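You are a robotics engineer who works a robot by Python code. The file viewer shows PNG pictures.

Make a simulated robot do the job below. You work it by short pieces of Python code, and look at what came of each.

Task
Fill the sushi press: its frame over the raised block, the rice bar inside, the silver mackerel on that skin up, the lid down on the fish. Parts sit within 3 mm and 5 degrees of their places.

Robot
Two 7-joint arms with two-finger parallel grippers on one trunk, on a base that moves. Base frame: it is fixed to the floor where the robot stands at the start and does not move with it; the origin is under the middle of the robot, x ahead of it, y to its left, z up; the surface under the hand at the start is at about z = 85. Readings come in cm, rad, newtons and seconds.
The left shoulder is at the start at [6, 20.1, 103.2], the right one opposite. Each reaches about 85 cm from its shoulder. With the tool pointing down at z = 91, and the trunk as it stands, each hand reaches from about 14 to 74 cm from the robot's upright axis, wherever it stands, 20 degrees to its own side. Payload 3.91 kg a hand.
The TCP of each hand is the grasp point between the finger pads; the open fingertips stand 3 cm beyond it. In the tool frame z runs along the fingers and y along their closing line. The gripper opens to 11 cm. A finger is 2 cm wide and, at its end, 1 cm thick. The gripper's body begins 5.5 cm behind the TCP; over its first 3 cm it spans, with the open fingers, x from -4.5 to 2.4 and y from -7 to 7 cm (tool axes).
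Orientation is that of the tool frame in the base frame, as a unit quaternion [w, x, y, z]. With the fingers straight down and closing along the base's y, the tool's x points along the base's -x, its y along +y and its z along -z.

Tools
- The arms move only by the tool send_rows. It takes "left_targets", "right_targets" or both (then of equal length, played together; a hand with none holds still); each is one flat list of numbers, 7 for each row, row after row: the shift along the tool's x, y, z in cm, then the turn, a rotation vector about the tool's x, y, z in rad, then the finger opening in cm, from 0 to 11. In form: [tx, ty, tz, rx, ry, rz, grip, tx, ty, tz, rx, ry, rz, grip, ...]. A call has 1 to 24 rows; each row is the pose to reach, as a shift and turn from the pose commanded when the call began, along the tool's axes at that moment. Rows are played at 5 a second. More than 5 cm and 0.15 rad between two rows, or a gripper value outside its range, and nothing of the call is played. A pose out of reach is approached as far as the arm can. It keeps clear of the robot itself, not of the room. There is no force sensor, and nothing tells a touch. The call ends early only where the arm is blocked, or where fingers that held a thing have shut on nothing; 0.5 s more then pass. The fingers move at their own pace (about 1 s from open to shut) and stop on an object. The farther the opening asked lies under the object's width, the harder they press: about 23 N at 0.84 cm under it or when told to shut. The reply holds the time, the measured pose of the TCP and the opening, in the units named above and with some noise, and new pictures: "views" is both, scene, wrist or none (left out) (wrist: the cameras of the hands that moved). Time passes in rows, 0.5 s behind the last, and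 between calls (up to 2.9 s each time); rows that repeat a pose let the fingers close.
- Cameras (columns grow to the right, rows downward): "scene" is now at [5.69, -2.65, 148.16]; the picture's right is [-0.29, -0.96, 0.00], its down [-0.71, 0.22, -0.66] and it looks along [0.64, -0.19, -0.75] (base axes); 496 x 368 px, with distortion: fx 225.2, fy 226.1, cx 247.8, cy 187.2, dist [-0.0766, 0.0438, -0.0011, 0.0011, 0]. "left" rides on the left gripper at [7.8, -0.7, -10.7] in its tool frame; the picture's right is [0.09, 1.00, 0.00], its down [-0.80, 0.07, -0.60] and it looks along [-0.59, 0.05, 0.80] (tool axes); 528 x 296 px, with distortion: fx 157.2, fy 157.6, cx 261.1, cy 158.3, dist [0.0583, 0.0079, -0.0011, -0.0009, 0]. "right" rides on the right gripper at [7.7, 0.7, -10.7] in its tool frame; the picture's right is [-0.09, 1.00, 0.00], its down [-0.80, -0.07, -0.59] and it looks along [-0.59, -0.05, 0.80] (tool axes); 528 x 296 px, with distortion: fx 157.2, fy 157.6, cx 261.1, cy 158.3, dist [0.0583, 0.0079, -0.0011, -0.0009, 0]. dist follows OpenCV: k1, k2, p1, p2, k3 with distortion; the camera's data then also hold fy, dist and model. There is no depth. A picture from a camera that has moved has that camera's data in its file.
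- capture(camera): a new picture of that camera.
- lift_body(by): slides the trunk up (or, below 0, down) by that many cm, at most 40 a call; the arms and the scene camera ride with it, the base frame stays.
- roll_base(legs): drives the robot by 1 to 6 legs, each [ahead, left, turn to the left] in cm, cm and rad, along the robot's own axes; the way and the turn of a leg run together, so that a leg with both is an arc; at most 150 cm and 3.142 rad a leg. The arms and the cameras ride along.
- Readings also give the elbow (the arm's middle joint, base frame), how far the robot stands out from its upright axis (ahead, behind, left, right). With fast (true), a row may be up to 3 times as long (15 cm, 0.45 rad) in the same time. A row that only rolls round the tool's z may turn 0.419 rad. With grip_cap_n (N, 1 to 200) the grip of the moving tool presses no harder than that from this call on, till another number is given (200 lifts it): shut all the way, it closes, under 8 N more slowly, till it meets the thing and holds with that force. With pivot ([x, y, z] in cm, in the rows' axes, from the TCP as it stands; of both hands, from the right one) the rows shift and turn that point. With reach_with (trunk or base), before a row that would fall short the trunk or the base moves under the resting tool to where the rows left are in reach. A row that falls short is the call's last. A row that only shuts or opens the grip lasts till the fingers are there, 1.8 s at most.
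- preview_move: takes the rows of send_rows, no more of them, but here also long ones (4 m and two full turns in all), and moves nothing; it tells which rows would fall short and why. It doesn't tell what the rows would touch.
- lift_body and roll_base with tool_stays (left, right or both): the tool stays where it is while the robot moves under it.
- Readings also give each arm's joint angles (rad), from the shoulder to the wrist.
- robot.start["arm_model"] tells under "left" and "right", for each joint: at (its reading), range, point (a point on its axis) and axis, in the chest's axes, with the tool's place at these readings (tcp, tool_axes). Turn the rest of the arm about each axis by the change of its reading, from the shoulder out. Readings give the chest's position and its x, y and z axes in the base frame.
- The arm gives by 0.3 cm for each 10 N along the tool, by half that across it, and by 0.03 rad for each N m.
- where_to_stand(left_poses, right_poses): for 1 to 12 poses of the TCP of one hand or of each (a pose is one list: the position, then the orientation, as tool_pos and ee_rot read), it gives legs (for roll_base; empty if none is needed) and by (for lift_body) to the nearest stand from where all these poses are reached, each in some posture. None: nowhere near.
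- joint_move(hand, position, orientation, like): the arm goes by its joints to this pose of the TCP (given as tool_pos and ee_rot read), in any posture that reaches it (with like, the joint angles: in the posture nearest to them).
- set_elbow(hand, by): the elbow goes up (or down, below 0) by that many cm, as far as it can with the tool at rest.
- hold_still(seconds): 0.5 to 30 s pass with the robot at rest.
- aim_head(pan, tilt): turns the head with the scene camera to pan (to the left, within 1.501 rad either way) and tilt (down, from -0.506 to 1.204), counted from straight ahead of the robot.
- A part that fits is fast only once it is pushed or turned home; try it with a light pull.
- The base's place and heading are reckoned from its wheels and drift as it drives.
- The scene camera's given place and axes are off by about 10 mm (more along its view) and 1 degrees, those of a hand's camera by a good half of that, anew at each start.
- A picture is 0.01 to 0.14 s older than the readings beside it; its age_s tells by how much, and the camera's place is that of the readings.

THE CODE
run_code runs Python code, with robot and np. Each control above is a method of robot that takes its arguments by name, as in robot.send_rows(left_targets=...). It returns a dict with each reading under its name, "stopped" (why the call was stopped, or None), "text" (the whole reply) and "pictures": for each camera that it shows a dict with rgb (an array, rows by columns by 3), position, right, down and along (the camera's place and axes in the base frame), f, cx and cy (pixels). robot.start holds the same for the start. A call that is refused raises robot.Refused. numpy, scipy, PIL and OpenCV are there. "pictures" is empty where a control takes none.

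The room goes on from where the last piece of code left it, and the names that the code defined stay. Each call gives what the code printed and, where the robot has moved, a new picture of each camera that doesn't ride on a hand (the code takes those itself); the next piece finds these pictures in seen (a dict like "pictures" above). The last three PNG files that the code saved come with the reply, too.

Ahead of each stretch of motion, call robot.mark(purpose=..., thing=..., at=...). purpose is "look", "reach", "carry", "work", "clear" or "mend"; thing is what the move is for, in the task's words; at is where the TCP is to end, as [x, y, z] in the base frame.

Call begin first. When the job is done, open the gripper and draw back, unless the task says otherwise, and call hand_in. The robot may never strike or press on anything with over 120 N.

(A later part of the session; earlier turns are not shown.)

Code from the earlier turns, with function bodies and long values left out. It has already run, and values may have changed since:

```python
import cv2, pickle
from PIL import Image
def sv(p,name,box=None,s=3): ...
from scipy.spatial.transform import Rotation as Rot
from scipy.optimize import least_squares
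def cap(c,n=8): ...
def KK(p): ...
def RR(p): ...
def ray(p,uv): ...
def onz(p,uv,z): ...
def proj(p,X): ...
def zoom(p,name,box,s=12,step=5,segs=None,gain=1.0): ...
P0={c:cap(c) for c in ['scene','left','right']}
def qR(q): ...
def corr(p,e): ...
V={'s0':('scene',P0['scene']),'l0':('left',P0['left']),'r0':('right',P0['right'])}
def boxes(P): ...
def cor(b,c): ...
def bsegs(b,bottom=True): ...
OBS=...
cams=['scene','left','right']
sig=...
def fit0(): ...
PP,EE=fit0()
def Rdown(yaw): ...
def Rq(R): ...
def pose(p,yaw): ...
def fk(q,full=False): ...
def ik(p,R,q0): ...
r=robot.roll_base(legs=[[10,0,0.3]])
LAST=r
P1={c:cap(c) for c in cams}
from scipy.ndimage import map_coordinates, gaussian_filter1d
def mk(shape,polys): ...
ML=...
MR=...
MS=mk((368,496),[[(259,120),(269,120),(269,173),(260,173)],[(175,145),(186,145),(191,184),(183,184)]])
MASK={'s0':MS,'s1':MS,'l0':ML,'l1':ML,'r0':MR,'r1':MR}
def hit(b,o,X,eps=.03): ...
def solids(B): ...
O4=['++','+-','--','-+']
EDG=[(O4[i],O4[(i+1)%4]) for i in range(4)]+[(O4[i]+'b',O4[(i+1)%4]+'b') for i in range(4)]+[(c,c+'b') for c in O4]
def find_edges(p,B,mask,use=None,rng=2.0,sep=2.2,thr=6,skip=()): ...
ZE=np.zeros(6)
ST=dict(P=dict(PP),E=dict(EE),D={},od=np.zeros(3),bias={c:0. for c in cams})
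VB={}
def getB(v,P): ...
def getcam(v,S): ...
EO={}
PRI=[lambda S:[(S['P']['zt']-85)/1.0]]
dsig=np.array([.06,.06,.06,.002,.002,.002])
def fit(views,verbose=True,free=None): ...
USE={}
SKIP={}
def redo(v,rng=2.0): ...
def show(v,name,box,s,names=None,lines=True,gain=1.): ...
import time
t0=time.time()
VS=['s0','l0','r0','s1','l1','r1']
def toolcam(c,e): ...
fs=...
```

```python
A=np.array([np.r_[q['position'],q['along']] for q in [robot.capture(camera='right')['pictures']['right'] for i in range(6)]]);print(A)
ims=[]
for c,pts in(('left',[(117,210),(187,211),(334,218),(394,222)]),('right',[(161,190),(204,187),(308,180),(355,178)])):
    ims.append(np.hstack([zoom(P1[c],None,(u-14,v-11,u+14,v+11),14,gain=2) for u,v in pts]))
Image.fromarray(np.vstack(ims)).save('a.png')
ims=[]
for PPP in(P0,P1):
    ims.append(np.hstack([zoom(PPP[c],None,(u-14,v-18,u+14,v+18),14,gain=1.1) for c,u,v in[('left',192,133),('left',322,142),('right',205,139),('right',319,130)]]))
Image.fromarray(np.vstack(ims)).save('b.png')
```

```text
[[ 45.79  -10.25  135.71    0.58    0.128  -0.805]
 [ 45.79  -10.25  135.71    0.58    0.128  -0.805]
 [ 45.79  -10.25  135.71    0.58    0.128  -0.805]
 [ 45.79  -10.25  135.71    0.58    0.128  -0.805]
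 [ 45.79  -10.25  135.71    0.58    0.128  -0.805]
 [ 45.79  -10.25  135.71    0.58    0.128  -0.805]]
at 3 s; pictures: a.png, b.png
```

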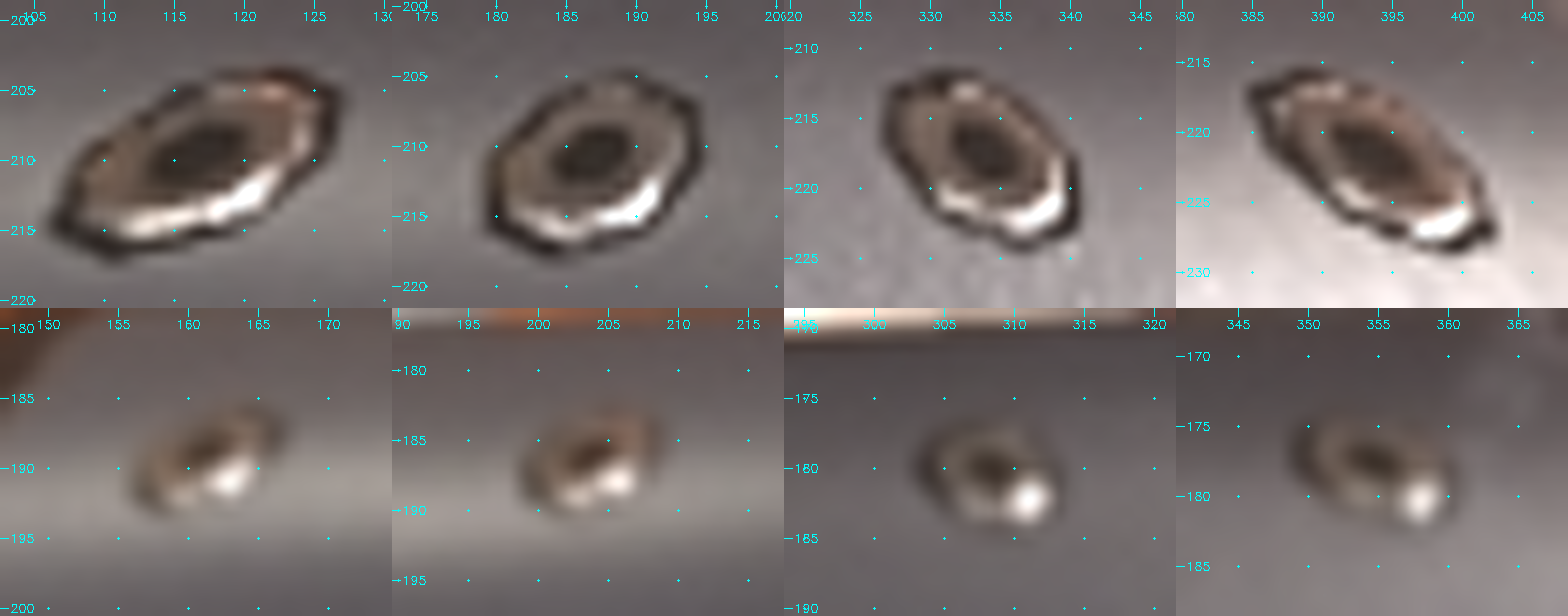

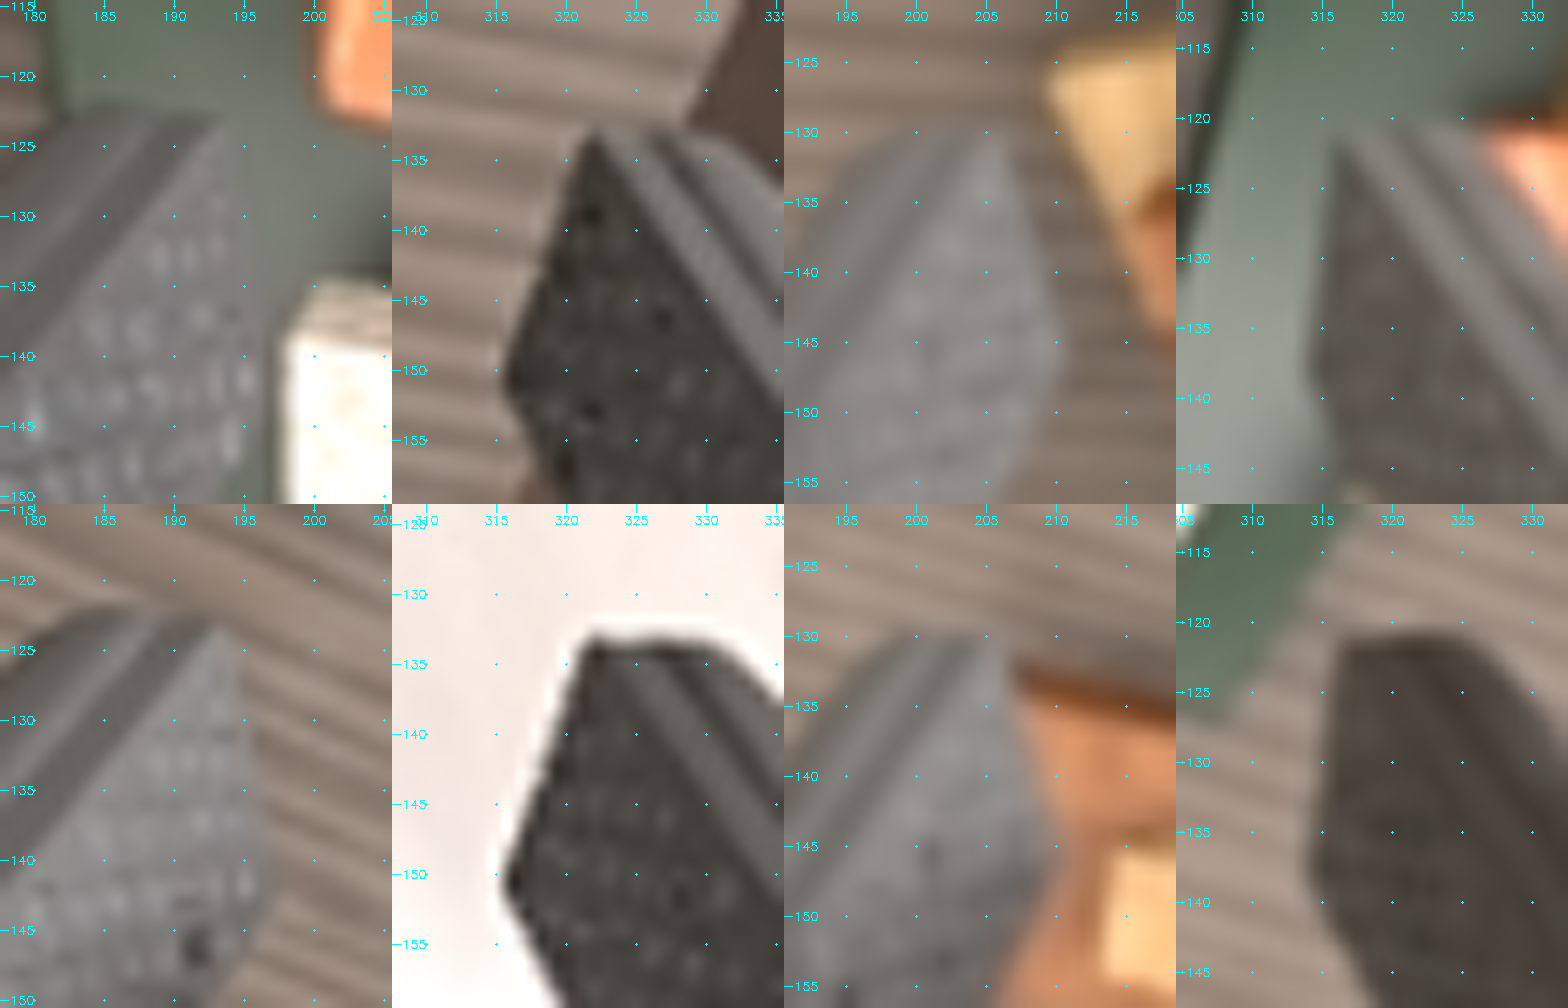

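```python
for PPP in(P0,P1): print([np.linalg.norm(PPP[a]['position']-PPP[b]['position']).round(3) for a,b in[('left','right'),('left','scene'),('right','scene')]],[PPP[c]['position'][2] for c in cams])
def nomcam(c):
    s=1 if c=='right' else -1;q=dict(P1[c]);q['position']=np.array([7.75,.69*s,-10.7])
    q['right']=np.array([-.0886*s,.9961,0]);q['down']=np.array([-.8011,-.0712*s,-.5942]);q['along']=np.array([-.5919,-.0526*s,.8043]);return q
NC={c:nomcam(c) for c in('left','right')}
TIP={'left':[(193.6,122.8),(197.0,142.5),(321.2,132.7),(315.2,151)],'right':[(205.7,129.6),(210.9,146.5),(316,121),(313.7,138.7)]}
SCR={'left':[(116.6,209.9),(186.8,210.6),(333.9,217.3),(393.6,221.4)],'right':[(161.1,189.1),(203.5,186.3),(308.3,180.1),(354.6,177.6)]}
ST['P'].update(sc_x=2.4,sc_z=-6.5,sc_y1=2.6,sc_y2=4.8,tp_y=5.5,tp_z=3.0)
def gp(S):
    P=S['P'];r=[];y=P['tp_y'];z=P['tp_z']
    for c in NC:
        q=corr(NC[c],S['E'][c])
        r.append(((proj(q,[(1,-y,z),(-1,-y,z),(1,y,z),(-1,y,z)])-TIP[c])/.4).ravel())
        r.append(((proj(q,[(P['sc_x'],k,P['sc_z']) for k in(-P['sc_y2'],-P['sc_y1'],P['sc_y1'],P['sc_y2'])])-SCR[c])/.4).ravel())
    return np.r_[np.concatenate(r),(y-5.5)/.04,(z-3)/.05]
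PRI[1:]=[gp]
for it in range(2):
    fit(VS,verbose=it==1)
    for v in VS: redo(v,1.2)
print(gp(ST).round(1))
```

```text
[np.float64(28.28), np.float64(40.757), np.float64(38.227)] [np.float64(148.16), np.float64(122.5), np.float64(126.65999999999998)]
[np.float64(28.189), np.float64(40.906), np.float64(38.081)] [np.float64(157.13), np.float64(131.4), np.float64(135.71)]
n 2093 cost 348.94555471638097
zt=84.796±0.19; fr_x=56.915±0.12; fr_y=-20.132±0.11; fr_t=-0.269±0.00; fr_A=16.785±0.06; fr_B=5.981±0.03; fr_H=5.132±0.03; fr_w=0.887±0.01; lid_x=55.818±0.14; lid_y=-35.470±0.16; lid_t=0.125±0.00; lid_A=14.863±0.07; lid_B=4.072±0.04; lid_H=1.444±0.04; h_A=9.945±0.07; h_B=1.747±0.03; h_H=2.175±0.02; ba_x=81.221±0.19; ba_y=-12.950±0.12; ba_t=-0.055±0.00; ba_A=9.886±0.06; ba_B=21.833±0.09; ba_H=1.984±0.05; bl_A=4.024±0.05; bl_B=14.792±0.07; bl_H=1.230±0.03; tr_x=52.667±0.12; tr_y=0.686±0.09; tr_t=-0.148±0.00; tr_A=22.889±0.10; tr_B=23.734±0.11; tr_H=1.221±0.08; rk_H=2.152±0.08; ri_x=59.518±0.12; ri_y=-0.371±0.09; ri_t=-0.130±0.00; ri_A=3.807±0.03; ri_B=14.518±0.08; ri_H=1.907±0.05; sa_x=52.562±0.12; sa_y=0.746±0.08; sa_t=-0.165±0.00; sa_A=3.727±0.10; sa_B=14.271±0.08; sa_H=0.473±0.09; ma_x=45.151±0.10; ma_y=1.725±0.09; ma_t=-0.165±0.00; ma_A=3.767±0.04; ma_B=14.327±0.07; ma_H=0.463±0.09; sc_x=2.380±0.10; sc_z=-6.408±0.12; sc_y1=2.485±0.05; sc_y2=4.521±0.09; tp_y=5.544±0.03; tp_z=2.998±0.05
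{'scene': [0.513, 0.566, 1.446, -0.005, 0.001, -0.004], 'left': [0.145, -0.097, 1.282, -0.004, 0.006, 0.007], 'right': [0.071, 0.646, -0.819, 0.003, -0.001, -0.004]} sdR [0.03  0.049 0.112 0.002 0.002 0.002] [ 0.119 -0.038 -0.   ] {'scene': np.float64(0.1), 'left': np.float64(0.09), 'right': np.float64(0.4)}
{'s0': [-0.2, 0.1, -0.4, -0.4, -0.1, -0.3], 'l0': [-0.5, -0.5, 1.2, -0.5, 1.1, 0.4], 'r0': [0.1, 0.0, -0.2, -0.2, 0.3, 0.5], 's1': [0.3, -0.0, 0.5, 0.3, 0.1, 0.3], 'l1': [0.3, -0.2, -1.0, 0.6, -0.8, 0.6], 'r1': [0.2, 0.7, -0.1, 0.1, -0.1, -0.5]}
[-0.3 -0.5  0.9  1.4  0.7 -0.7 -1.   0.3 -0.1 -0.3  0.   0.7  0.3 -0.2 -0.2 -0.2 -0.4  0.   0.4 -0.4  0.  -0.3 -0.2  0.4 -0.1  0.3  0.2  0.1 -0.  -0.3 -0.1
 -0.1  1.1 -0. ]
at 3 s; pictures: none, as the robot has not moved
```

```python
dsig=np.array([.08,.08,.08,.002,.002,.002])
def tool_from_cam(p):
    Rt=RR(p)@RR(NC['right']).T;return p['position']-Rt@NC['right']['position'],Rt
tp,tR=tool_from_cam(P1['right'])
CMD=dict(p=(tp+LAST['right_tool_pos'])/2,R=Rot.from_matrix([tR,qR(LAST['right_ee_rot'])]).mean().as_matrix(),g=11.)
def yawof(R): return np.arctan2(-R[1,0],-R[0,0])
def plan(pts,R1=None,g=None,v=3.5,w=.135,rot=(0,1),gr=(0,1),n=None,smooth=True):
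    # Bezier through control points pts (last one is the goal), eased in time
    C=np.array([CMD['p']]+[list(q) for q in pts],float);R0=CMD['R'];R1=R0 if R1 is None else R1;g0=CMD['g'];g=g0 if g is None else g
    from math import comb
    u=np.linspace(0,1,400);k=len(C)-1;X=sum(comb(k,i)*(u**i*(1-u)**(k-i))[:,None]*C[i] for i in range(k+1))
    s=np.r_[0,np.cumsum(np.linalg.norm(np.diff(X,axis=0),axis=1))]+u*1e-9;rv=Rot.from_matrix(R0.T@R1).as_rotvec()
    def ease(t,a):
        t=np.clip(t,0,1);vm=1/(1-a);return np.where(t<a,vm*t*t/(2*a),np.where(t>1-a,1-vm*(1-t)**2/(2*a),vm*(t-a/2)))
    for N in ([n] if n else range(2,25)):
        t=np.arange(N+1)/N;e=ease(t,.3)*s[-1];Pp=np.stack([np.interp(e,s,X[:,i]) for i in range(3)],1);er=ease((t-rot[0])/(rot[1]-rot[0]),.15)
        if np.diff(e).max()<=v and np.diff(er).max()*np.linalg.norm(rv)<=w:break
    eg=np.clip((t-gr[0])/(gr[1]-gr[0]),0,1)
    return [(Pp[i],R0@Rot.from_rotvec(rv*er[i]).as_matrix(),g0+(g-g0)*eg[i]) for i in range(1,N+1)]
def rows(pl):
    return [float(x) for p,R,g in pl for x in np.r_[CMD['R'].T@(p-CMD['p']),Rot.from_matrix(CMD['R'].T@R).as_rotvec(),g]]
LOG=[]
def go(pl,**kw):
    global LAST
    r=robot.send_rows(right_targets=rows(pl),**kw);LAST=r
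    CMD.update(p=np.array(pl[-1][0]),R=pl[-1][1],g=pl[-1][2])
    e=np.array(r['right_tool_pos'])-CMD['p'];er=Rot.from_matrix(qR(r['right_ee_rot'])@CMD['R'].T).as_rotvec();LOG.append((CMD['p'].copy(),e,er))
    print(len(pl),'rows; stopped',r['stopped'],'t',r['time_s'],'pos',r['right_tool_pos'],'err',e,er,'gap',r['right_finger_gap'],'q',r['right_joint angles'],'chest',r['chest position'])
    return r
def grip(g,n=1,**kw): return go([(CMD['p'],CMD['R'],g)]*n,**kw)
from scipy.spatial import ConvexHull
def rmask(gap):
    q=corr(NC['right'],ST['E']['right']);polys=[[(60,296),(125,200),(148,177),(378,165),(400,195),(470,296)]]
    for s in(1,-1):
        for b in[(0,s*(gap/2+.55),0,2.05,1.1,-6,3),(0,s*(gap/2+.9),0,2.3,1.8,-6,1.0)]:
            u=proj(q,[cor(b,c+k) for c in O4 for k in('','b')]);polys.append(u[ConvexHull(u).vertices].round())
    return mk((296,528),polys)
VC={}
def snap(v):
    p=cap('right');V[v]=('right',p);MASK[v]=rmask(LAST['right_finger_gap']);tp,tR=tool_from_cam(p);VC[v]=(CMD['p'].copy(),CMD['R'].copy(),np.array(LAST['right_tool_pos']),qR(LAST['right_ee_rot']))
    print(v,'cam-derived err',tp-CMD['p'],Rot.from_matrix(tR@CMD['R'].T).as_rotvec());return p
P=ST['P']
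pl=plan([[P['fr_x'],P['fr_y'],113],[P['fr_x'],P['fr_y'],99]],Rdown(P['fr_t']),8.5,rot=(0,.85))
print(robot.preview_move(right_targets=rows(pl))['text'])
robot.mark(purpose='reach',thing='frame',at=[P['fr_x'],P['fr_y'],89.6])
go(pl);p=snap('r2');show('r2','a.png',(0,0,528,190),3)
```

```text
every row is in reach
13 rows; stopped None t 7.2 pos [56.7, -20.21, 99.07] err [-0.215 -0.078  0.07 ] [ 0.002  0.002 -0.   ] gap 8.49 q [0.291, 0.298, -0.056, 1.977, -0.442, 0.794, 0.532] chest [10.21, 1.6, 112.12]
r2 cam-derived err [-0.239 -0.055  0.121] [ 0.002  0.002 -0.   ]
at 7 s; pictures: scene, a.png
```

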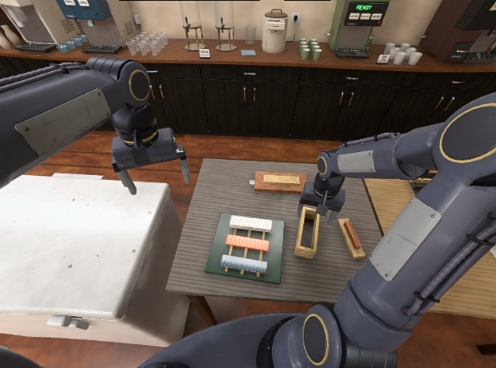

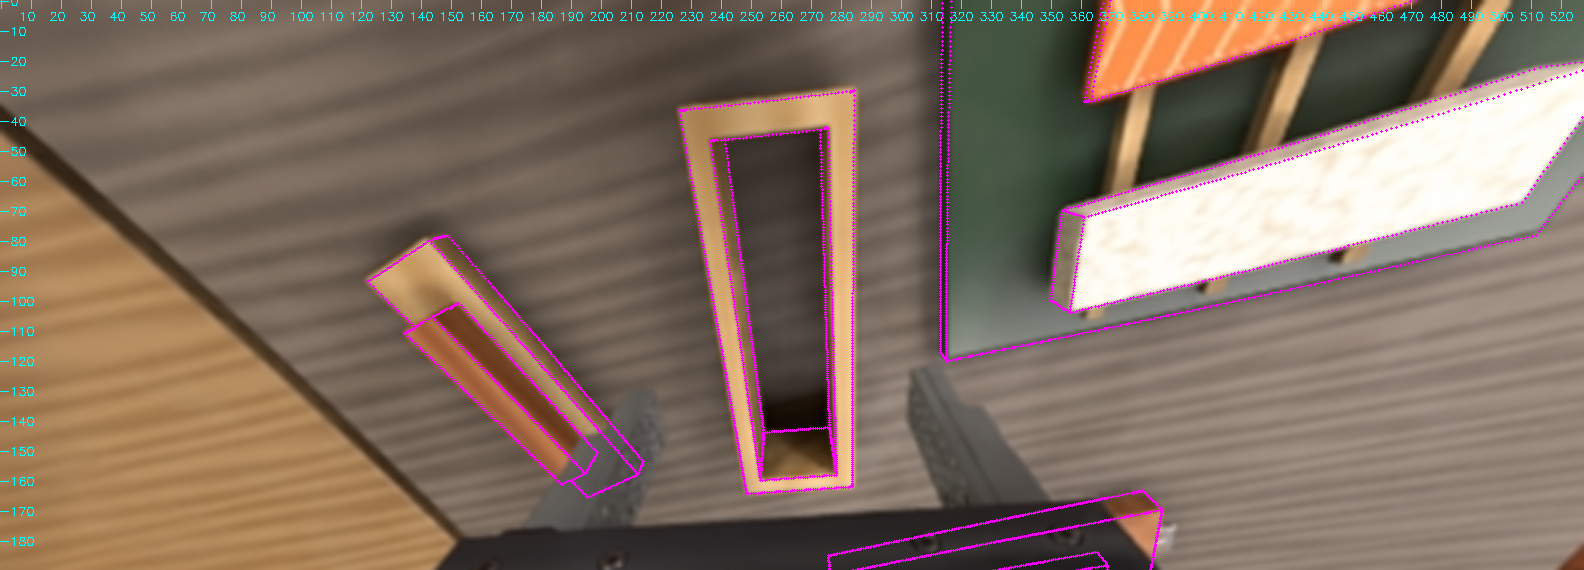

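```python
VS.append('r2')
for it,rg in enumerate([2.5,1.3]):
    redo('r2',rg);fit(VS,verbose=it==1)
show('r2','a.png',(110,20,320,175),7)
zoom(V['r2'][1],'b.png',(330,0,528,130),7,10,segs=[])
```

```text
n 2678 cost 413.129570205405
zt=84.835±0.16; fr_x=56.855±0.09; fr_y=-20.069±0.07; fr_t=-0.267±0.00; fr_A=16.773±0.05; fr_B=5.995±0.02; fr_H=5.133±0.03; fr_w=0.889±0.01; lid_x=55.755±0.10; lid_y=-35.403±0.11; lid_t=0.126±0.00; lid_A=14.860±0.06; lid_B=4.072±0.03; lid_H=1.429±0.03; h_A=9.945±0.06; h_B=1.751±0.02; h_H=2.174±0.02; ba_x=81.125±0.15; ba_y=-12.881±0.09; ba_t=-0.054±0.00; ba_A=9.883±0.06; ba_B=21.793±0.08; ba_H=1.956±0.05; bl_A=4.029±0.05; bl_B=14.789±0.06; bl_H=1.226±0.03; tr_x=52.514±0.09; tr_y=0.739±0.07; tr_t=-0.147±0.00; tr_A=22.661±0.08; tr_B=23.635±0.09; tr_H=1.294±0.08; rk_H=2.034±0.05; ri_x=59.478±0.09; ri_y=-0.342±0.07; ri_t=-0.131±0.00; ri_A=3.796±0.02; ri_B=14.553±0.04; ri_H=1.976±0.03; sa_x=52.547±0.10; sa_y=0.766±0.07; sa_t=-0.163±0.00; sa_A=3.740±0.10; sa_B=14.339±0.06; sa_H=0.492±0.06; ma_x=45.110±0.08; ma_y=1.755±0.07; ma_t=-0.165±0.00; ma_A=3.767±0.04; ma_B=14.341±0.06; ma_H=0.547±0.07; sc_x=2.423±0.10; sc_z=-6.449±0.11; sc_y1=2.455±0.05; sc_y2=4.465±0.09; tp_y=5.540±0.03; tp_z=2.999±0.05
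{'scene': [0.463, 0.548, 1.472, -0.006, 0.001, -0.004], 'left': [0.148, -0.077, 1.287, -0.003, 0.007, 0.007], 'right': [0.052, 0.657, -0.789, 0.004, 0.0, -0.004]} sdR [0.025 0.046 0.109 0.002 0.002 0.001] [ 0.104 -0.001 -0.   ] {'scene': np.float64(0.07), 'left': np.float64(0.02), 'right': np.float64(0.44)}
{'s0': [-0.2, 0.2, -0.4, -0.3, 0.1, -0.4], 'l0': [-0.5, -0.3, 0.8, -0.5, 1.0, 0.4], 'r0': [0.2, 0.0, 0.1, -0.2, 0.1, 0.4], 's1': [0.3, -0.0, 0.5, 0.2, -0.0, 0.3], 'l1': [0.4, -0.2, -0.8, 0.6, -0.5, 0.6], 'r1': [0.3, 0.8, -0.1, 0.3, -0.2, -0.3], 'r2': [-0.3, -0.1, 0.0, -0.1, 0.6, 0.1]}
at 7 s; pictures: a.png, b.png
```

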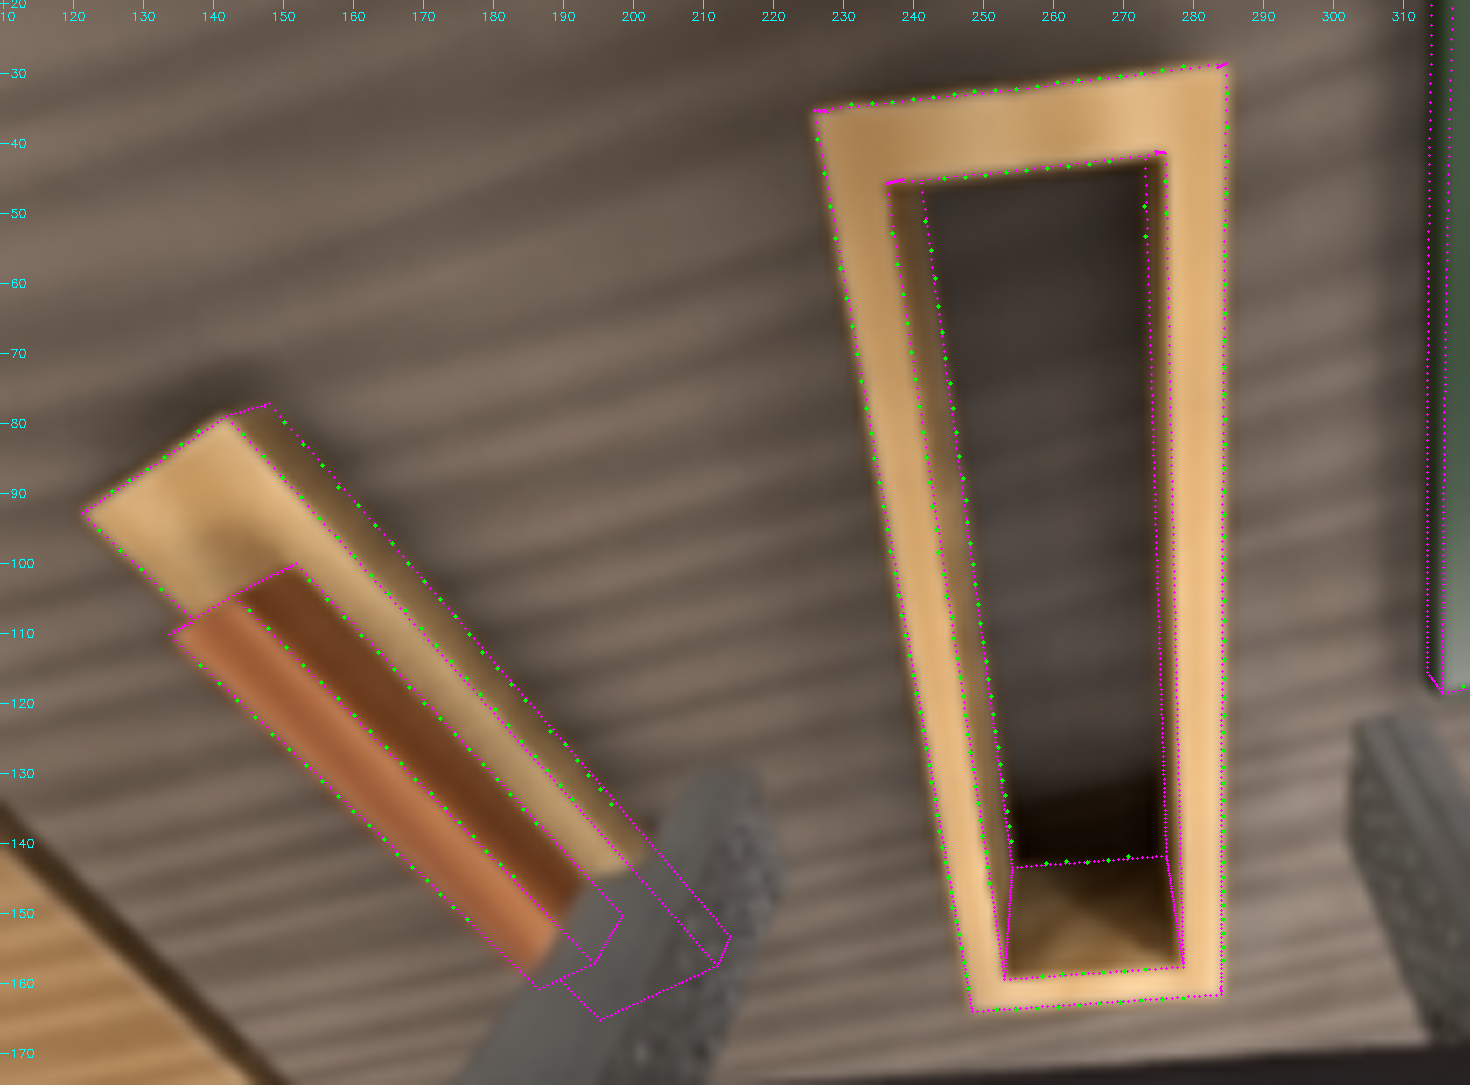

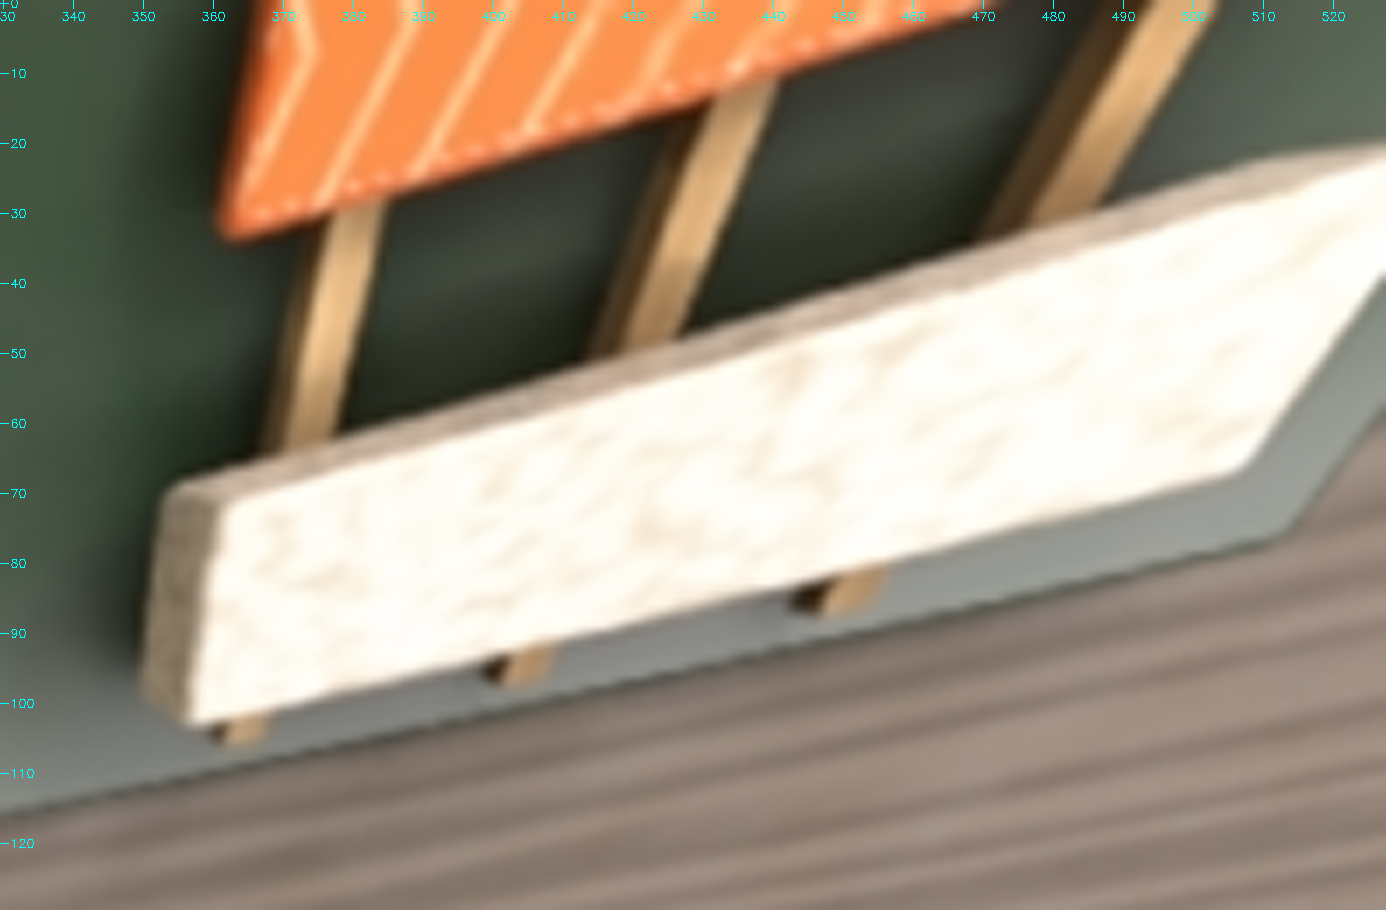

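```python
CMD['p']=CMD['p']+[-.21,-.07,.09];CMD['R']=Rot.from_rotvec([.0015,.0015,0]).as_matrix()@CMD['R']
P=ST['P']
pl=plan([[P['fr_x'],P['fr_y'],95],[P['fr_x'],P['fr_y'],89.8]],Rdown(P['fr_t']),7.6,v=2.8)
pl+=[(pl[-1][0],pl[-1][1],4.8)]
go(pl,grip_cap_n=20);p=snap('r3');show('r3','a.png',(0,0,528,190),3)
```

```text
6 rows; stopped None t 9.8 pos [56.86, -20.02, 89.86] err [0.005 0.049 0.06 ] [ 0.    -0.     0.001] gap 6.0 q [0.314, 0.543, -0.131, 2.002, -0.529, 0.513, 0.606] chest [10.24, 1.6, 112.12]
r3 cam-derived err [0.034 0.041 0.021] [ 0.001 -0.001  0.   ]
at 10 s; pictures: scene, a.png
```

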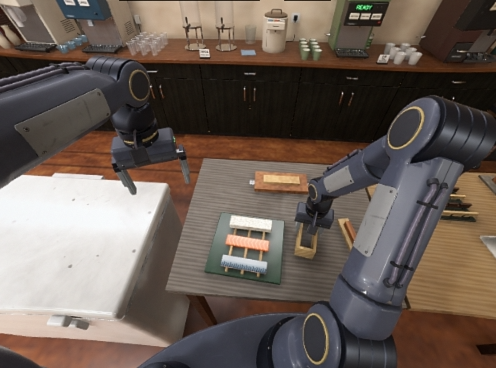

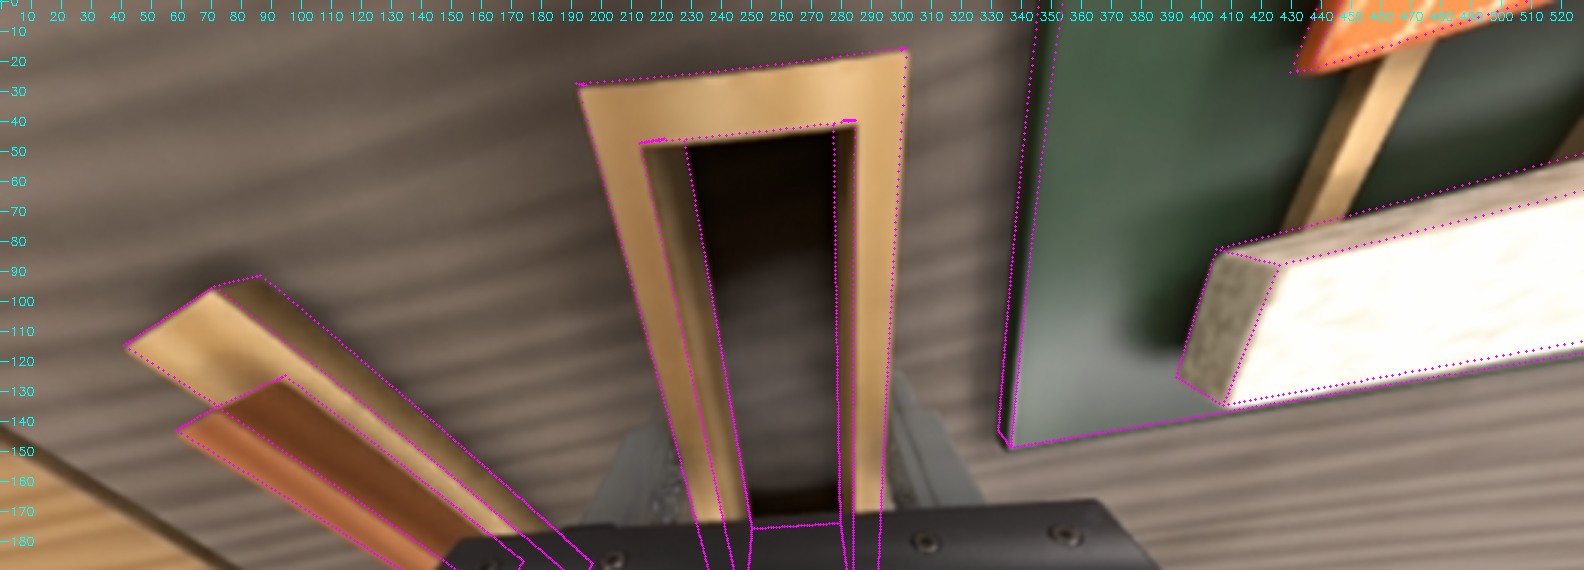

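```python
P=ST['P'];YB=P['ba_t']+np.pi/2
tgt=np.array([P['ba_x'],P['ba_y'],96.8])+1.3*Rdown(YB)[:,0]
pl=plan([np.r_[CMD['p'][:2],103],[tgt[0]-6,tgt[1]-3,102],tgt],Rdown(YB),rot=(.1,1),w=.145)
print(robot.preview_move(right_targets=rows(pl))['text'],[(q[0].round(1).tolist(),round(yawof(q[1]),2)) for q in pl[:6]])
robot.mark(purpose='carry',thing='frame',at=[P['ba_x'],P['ba_y'],91.8])
go(pl);p=snap('r4')
ST['P'].update(f4_x=CMD['p'][0],f4_y=CMD['p'][1],f4_z=CMD['p'][2]-4.98,f4_t=YB)
def moved(B,names,P,k):
    z0=B[names[0]][5]
    for n in names:
        b=B[n];d=P[k+'_z']-z0;B[n]=(P[k+'_x'],P[k+'_y'],P[k+'_t'],b[3],b[4],b[5]+d,b[6]+d)
    return B
VB['r4']=lambda P:moved(boxes(P),['fr','fi'],P,'f4')
show('r4','a.png',(0,0,528,190),3);zoom(p,'b.png',(170,0,330,180),6,10,segs=[])
```

```text
every row is in reach [([56.9, -20.1, 90.1], np.float64(-0.27)), ([56.9, -20.1, 90.8], np.float64(-0.26)), ([57.1, -20.0, 92.1], np.float64(-0.22)), ([57.6, -20.0, 93.9], np.float64(-0.11)), ([58.7, -19.8, 95.9], np.float64(0.03)), ([60.5, -19.4, 97.8], np.float64(0.17))]
17 rows; stopped None t 13.4 pos [81.1, -14.29, 96.71] err [ 0.046 -0.111 -0.09 ] [ 0.001 -0.001  0.002] gap 6.0 q [0.365, 1.002, 0.328, 0.852, -0.644, 1.297, -1.229] chest [10.35, 1.42, 112.25]
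r4 cam-derived err [-0.006 -0.016 -0.034] [0.002 0.    0.001]
at 13 s; pictures: scene, a.png, b.png
```

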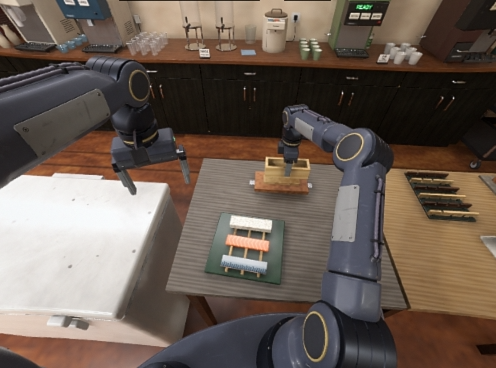

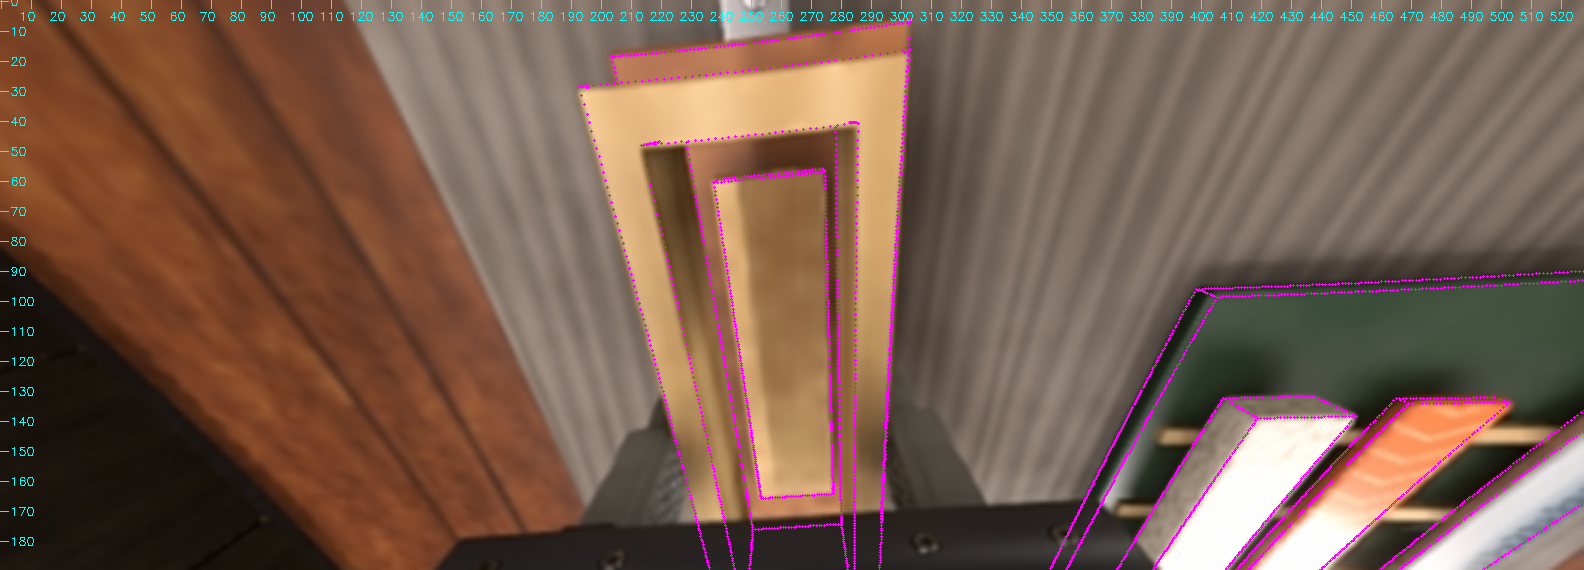

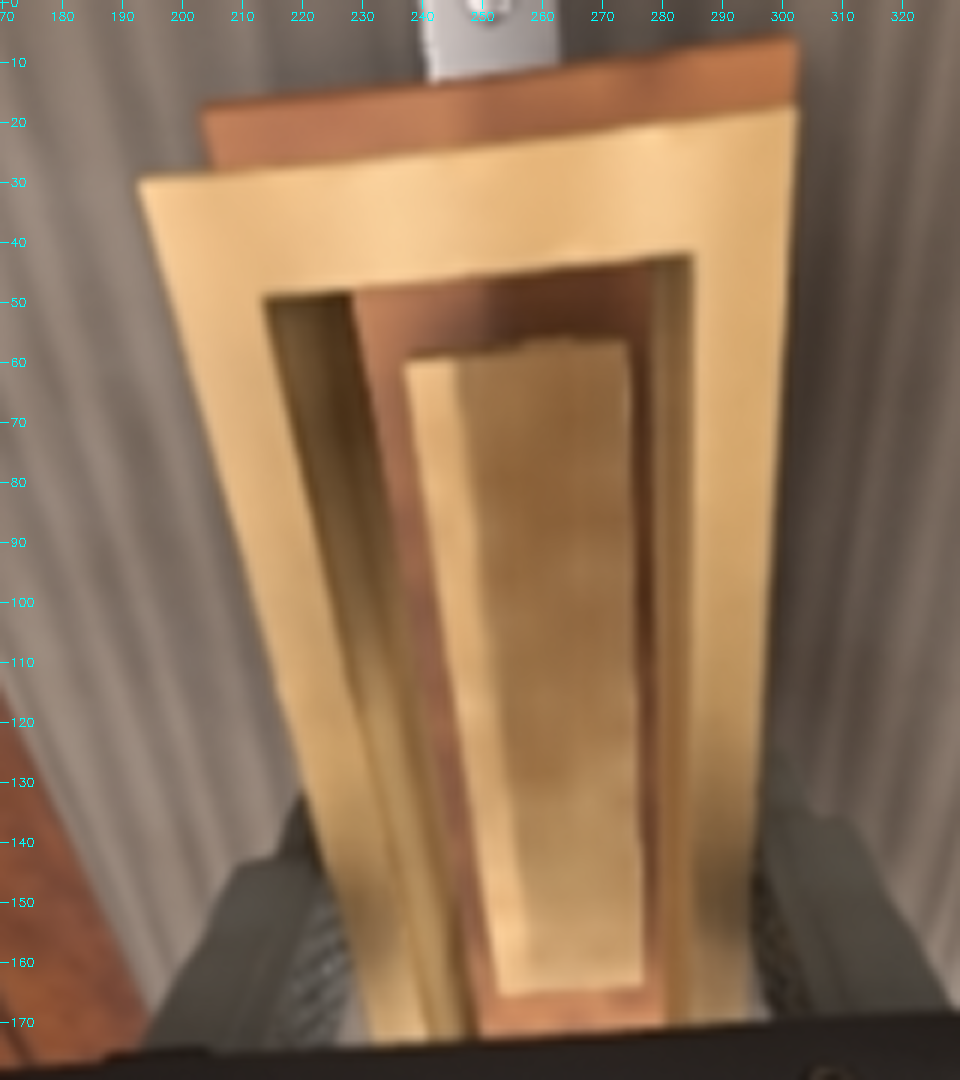

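```python
P=ST['P'];P.update(f3_x=P['fr_x'],f3_y=P['fr_y'],f3_t=P['fr_t'])
VB['r3']=lambda P:moved(boxes(P),['fr','fi'],{**P,'f3_z':P['zt']},'f3')
USE['r3']=['fr','fi','lid','h','ri'];USE['r4']=['fr','fi','ba','bl','ri']
VS+=['r3','r4']
for it,rg in enumerate([2.5,1.3]):
    redo('r3',rg);redo('r4',rg);fit(VS,verbose=it==1)
P=ST['P'];print('frame-block',P['f4_x']-P['ba_x'],P['f4_y']-P['ba_y'],P['f4_z']-P['zt']-P['ba_H'],P['f4_t']-P['ba_t']-np.pi/2,CMD['p'])
show('r4','a.png',(170,0,330,180),6)
```

```text
n 3643 cost 543.682921399255
zt=84.832±0.11; fr_x=56.875±0.06; fr_y=-20.077±0.05; fr_t=-0.267±0.00; fr_A=16.758±0.03; fr_B=5.986±0.01; fr_H=5.151±0.02; fr_w=0.874±0.01; lid_x=55.774±0.07; lid_y=-35.421±0.07; lid_t=0.127±0.00; lid_A=14.858±0.04; lid_B=4.071±0.02; lid_H=1.429±0.02; h_A=9.950±0.04; h_B=1.752±0.02; h_H=2.176±0.01; ba_x=81.185±0.07; ba_y=-12.925±0.06; ba_t=-0.055±0.00; ba_A=9.882±0.04; ba_B=21.818±0.06; ba_H=1.922±0.04; bl_A=4.046±0.02; bl_B=14.790±0.05; bl_H=1.228±0.03; tr_x=52.536±0.06; tr_y=0.726±0.05; tr_t=-0.147±0.00; tr_A=22.649±0.07; tr_B=23.623±0.08; tr_H=1.317±0.07; rk_H=2.059±0.03; ri_x=59.492±0.05; ri_y=-0.359±0.05; ri_t=-0.132±0.00; ri_A=3.784±0.01; ri_B=14.537±0.03; ri_H=1.981±0.02; sa_x=52.570±0.07; sa_y=0.752±0.05; sa_t=-0.163±0.00; sa_A=3.735±0.10; sa_B=14.328±0.05; sa_H=0.486±0.05; ma_x=45.137±0.06; ma_y=1.743±0.06; ma_t=-0.165±0.00; ma_A=3.758±0.04; ma_B=14.329±0.06; ma_H=0.543±0.07; sc_x=2.409±0.10; sc_z=-6.435±0.11; sc_y1=2.457±0.05; sc_y2=4.470±0.09; tp_y=5.535±0.03; tp_z=2.999±0.05; f4_x=81.063±0.07; f4_y=-14.109±0.06; f4_z=91.843±0.12; f4_t=1.519±0.00; f3_x=56.884±0.06; f3_y=-20.020±0.05; f3_t=-0.265±0.00
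{'scene': [0.417, 0.531, 1.492, -0.006, 0.002, -0.004], 'left': [0.146, -0.075, 1.301, -0.003, 0.007, 0.007], 'right': [0.058, 0.664, -0.776, 0.004, -0.0, -0.004]} sdR [0.023 0.041 0.097 0.001 0.001 0.001] [ 0.129  0.007 -0.   ] {'scene': np.float64(0.09), 'left': np.float64(0.06), 'right': np.float64(0.49)}
{'s0': [-0.2, 0.2, -0.4, -0.3, 0.0, -0.4], 'l0': [-0.6, -0.3, 0.6, -0.5, 1.0, 0.4], 'r0': [0.3, 0.2, -0.1, -0.3, 0.2, 0.5], 's1': [0.3, -0.0, 0.6, 0.2, 0.0, 0.3], 'l1': [0.0, -0.1, -0.9, 0.5, -0.5, 0.6], 'r1': [0.3, 1.0, -0.2, -0.0, -0.3, -0.2], 'r2': [-0.3, 0.2, -0.1, -0.2, 0.8, 0.2], 'r3': [0.0, -0.9, 0.5, 0.9, -0.1, -0.2], 'r4': [0.1, 0.2, 0.1, -0.1, -0.2, -0.1]}
frame-block -0.1217431338751993 -1.1848115588664943 5.088770991669786 0.0031380261765736606 [ 81.054 -14.179  96.8  ]
at 13 s; pictures: a.png
```

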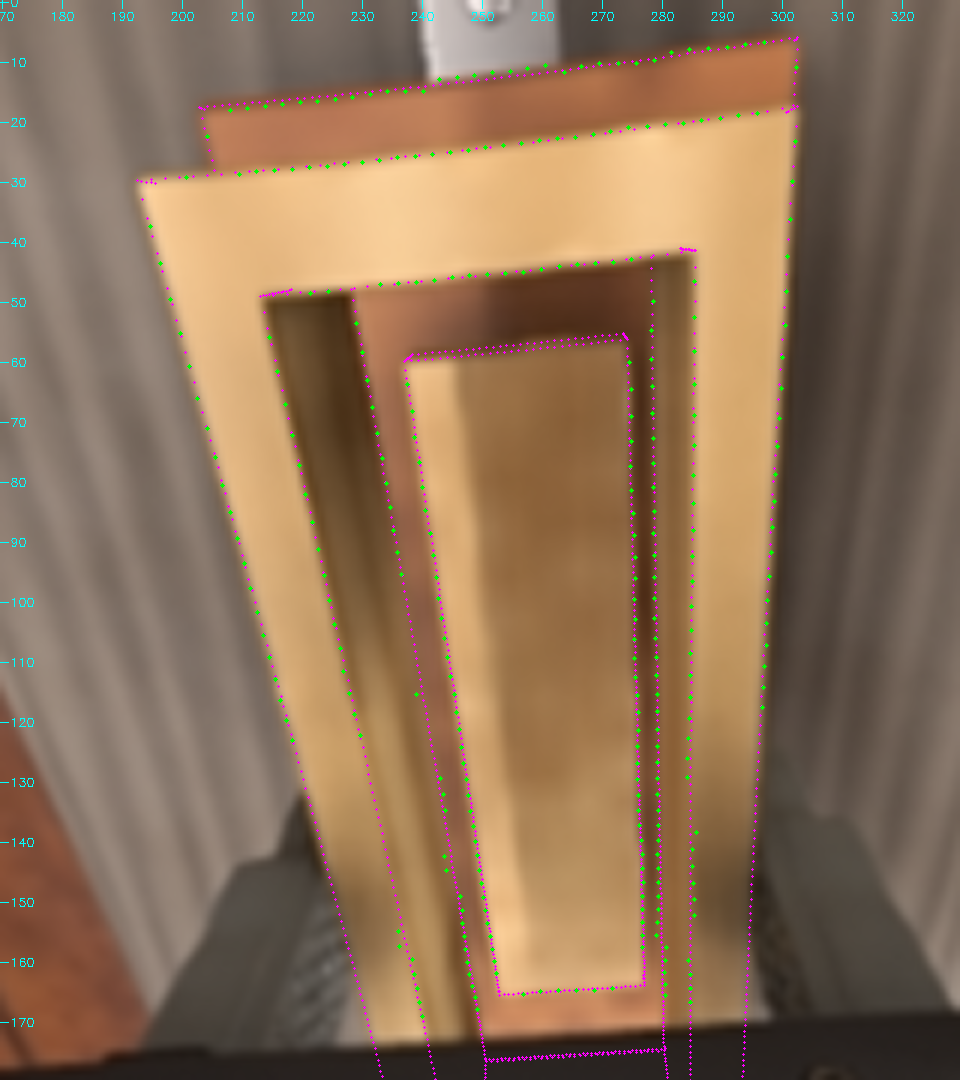

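```python
tg=CMD['p']+[.122,1.195,-3.46];YF=yawof(CMD['R'])-.003
go(plan([tg+[0,0,2],tg],Rdown(YF),v=1.5));p=snap('r5')
P=ST['P'];P.update(f5_x=P['ba_x'],f5_y=P['ba_y'],f5_z=P['f4_z']-3.46,f5_t=P['f4_t']-.003)
VB['r5']=lambda P:moved(boxes(P),['fr','fi'],P,'f5');USE['r5']=['fr','fi','ba','bl','ri'];VS.append('r5')
for it,rg in enumerate([2.,1.3]):
    redo('r5',rg);fit(VS,verbose=False)
P=ST['P'];print('frame-block',P['f5_x']-P['ba_x'],P['f5_y']-P['ba_y'],P['f5_z']-P['zt']-P['ba_H'],P['f5_t']-P['ba_t']-np.pi/2,CMD['p'],ST['D']['r5'])
show('r5','a.png',(170,0,330,180),6);zoom(p,'b.png',(200,30,310,180),7,10,segs=[])
```

```text
4 rows; stopped None t 14.6 pos [81.29, -13.05, 93.29] err [ 0.114 -0.066 -0.05 ] [0.003 0.003 0.001] gap 6.0 q [0.358, 1.063, 0.312, 0.85, -0.654, 1.239, -1.204] chest [10.34, 1.42, 112.25]
r5 cam-derived err [ 0.02  -0.068 -0.019] [ 0.003 -0.001  0.002]
frame-block 0.05715572405391356 -0.06422052951096369 1.6402542484195315 0.0014889303788490071 [ 81.176 -12.984  93.34 ] [-0.01   0.005  0.004  0.001 -0.001 -0.   ]
at 15 s; pictures: scene, a.png, b.png
```

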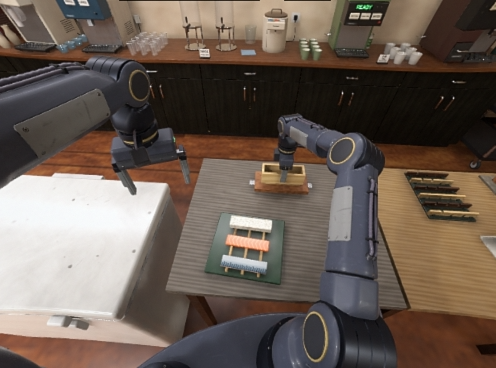

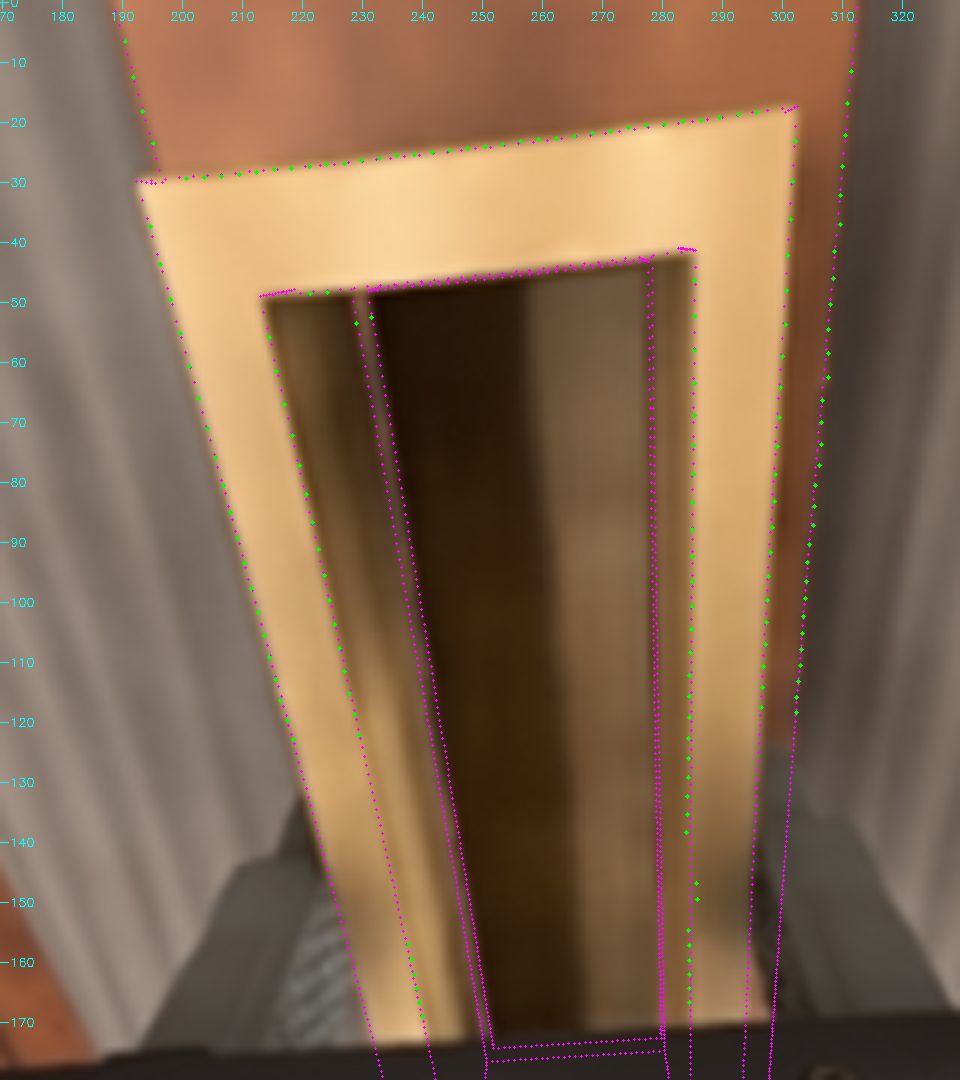

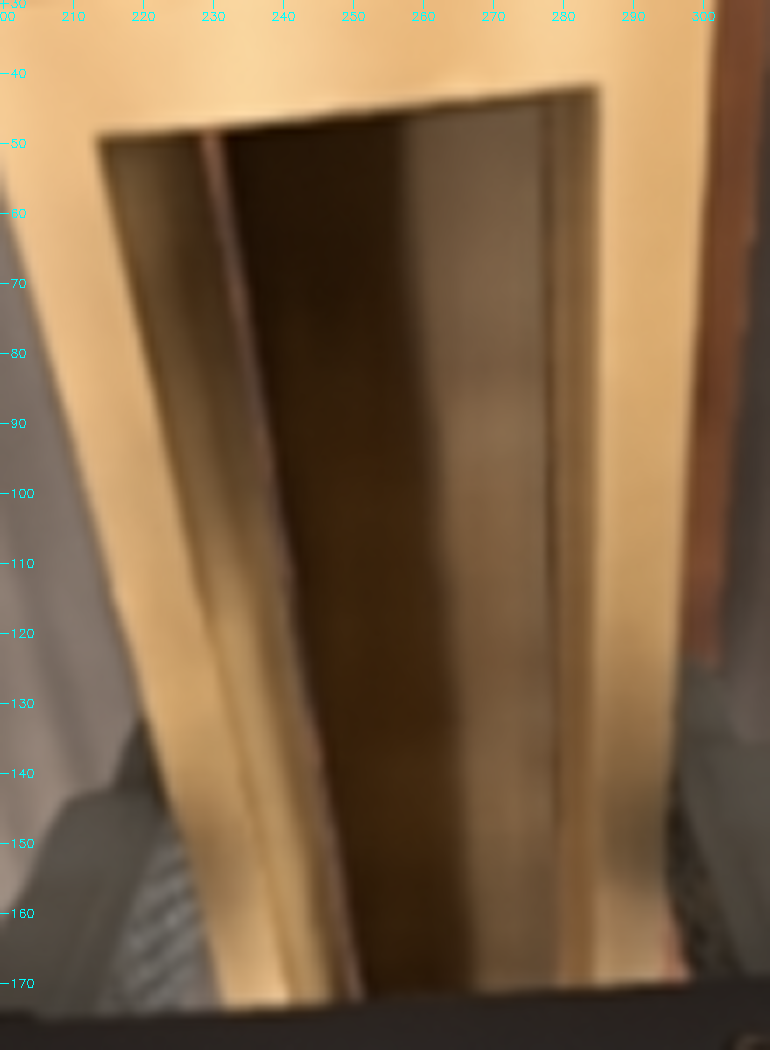

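```python
c=CMD['p']+[-.055,.05,0];R=Rot.from_rotvec([-.002,0,-.001]).as_matrix()@CMD['R']
go([(c+[0,0,-d],R,CMD['g']) for d in(.12,.35,.7,1.1,1.45,1.7)]);p=snap('r6')
P=ST['P'];P.update(f6_x=P['ba_x'],f6_y=P['ba_y'],f6_z=P['zt']+P['ba_H'],f6_t=P['f5_t'])
VB['r6']=lambda P:moved(boxes(P),['fr','fi'],P,'f6');USE['r6']=['fr','fi','ba','ri'];VS.append('r6')
for it,rg in enumerate([2.,1.3]):
    redo('r6',rg);fit(VS,verbose=False)
P=ST['P'];print('frame-block',P['f6_x']-P['ba_x'],P['f6_y']-P['ba_y'],P['f6_z']-P['zt']-P['ba_H'],P['f6_t']-P['ba_t']-np.pi/2,CMD['p'],ST['D']['r6'])
show('r6','a.png',(170,0,330,180),6);zoom(cap('scene'),'b.png',(240,140,320,200),12,10,segs=[])
```

```text
6 rows; stopped None t 16.0 pos [81.29, -12.86, 91.82] err [0.169 0.074 0.18 ] [-0.004  0.    -0.001] gap 6.0 q [0.356, 1.093, 0.302, 0.843, -0.661, 1.218, -1.197] chest [10.32, 1.42, 112.25]
r6 cam-derived err [0.08  0.099 0.218] [-0.005 -0.     0.001]
frame-block -0.15867160095248778 -4.566597755687784 0.14476544761691468 0.0009455229984585145 [ 81.121 -12.934  91.64 ] [-0.041 -0.046  0.021 -0.     0.    -0.   ]
at 16 s; pictures: scene, a.png, b.png
```

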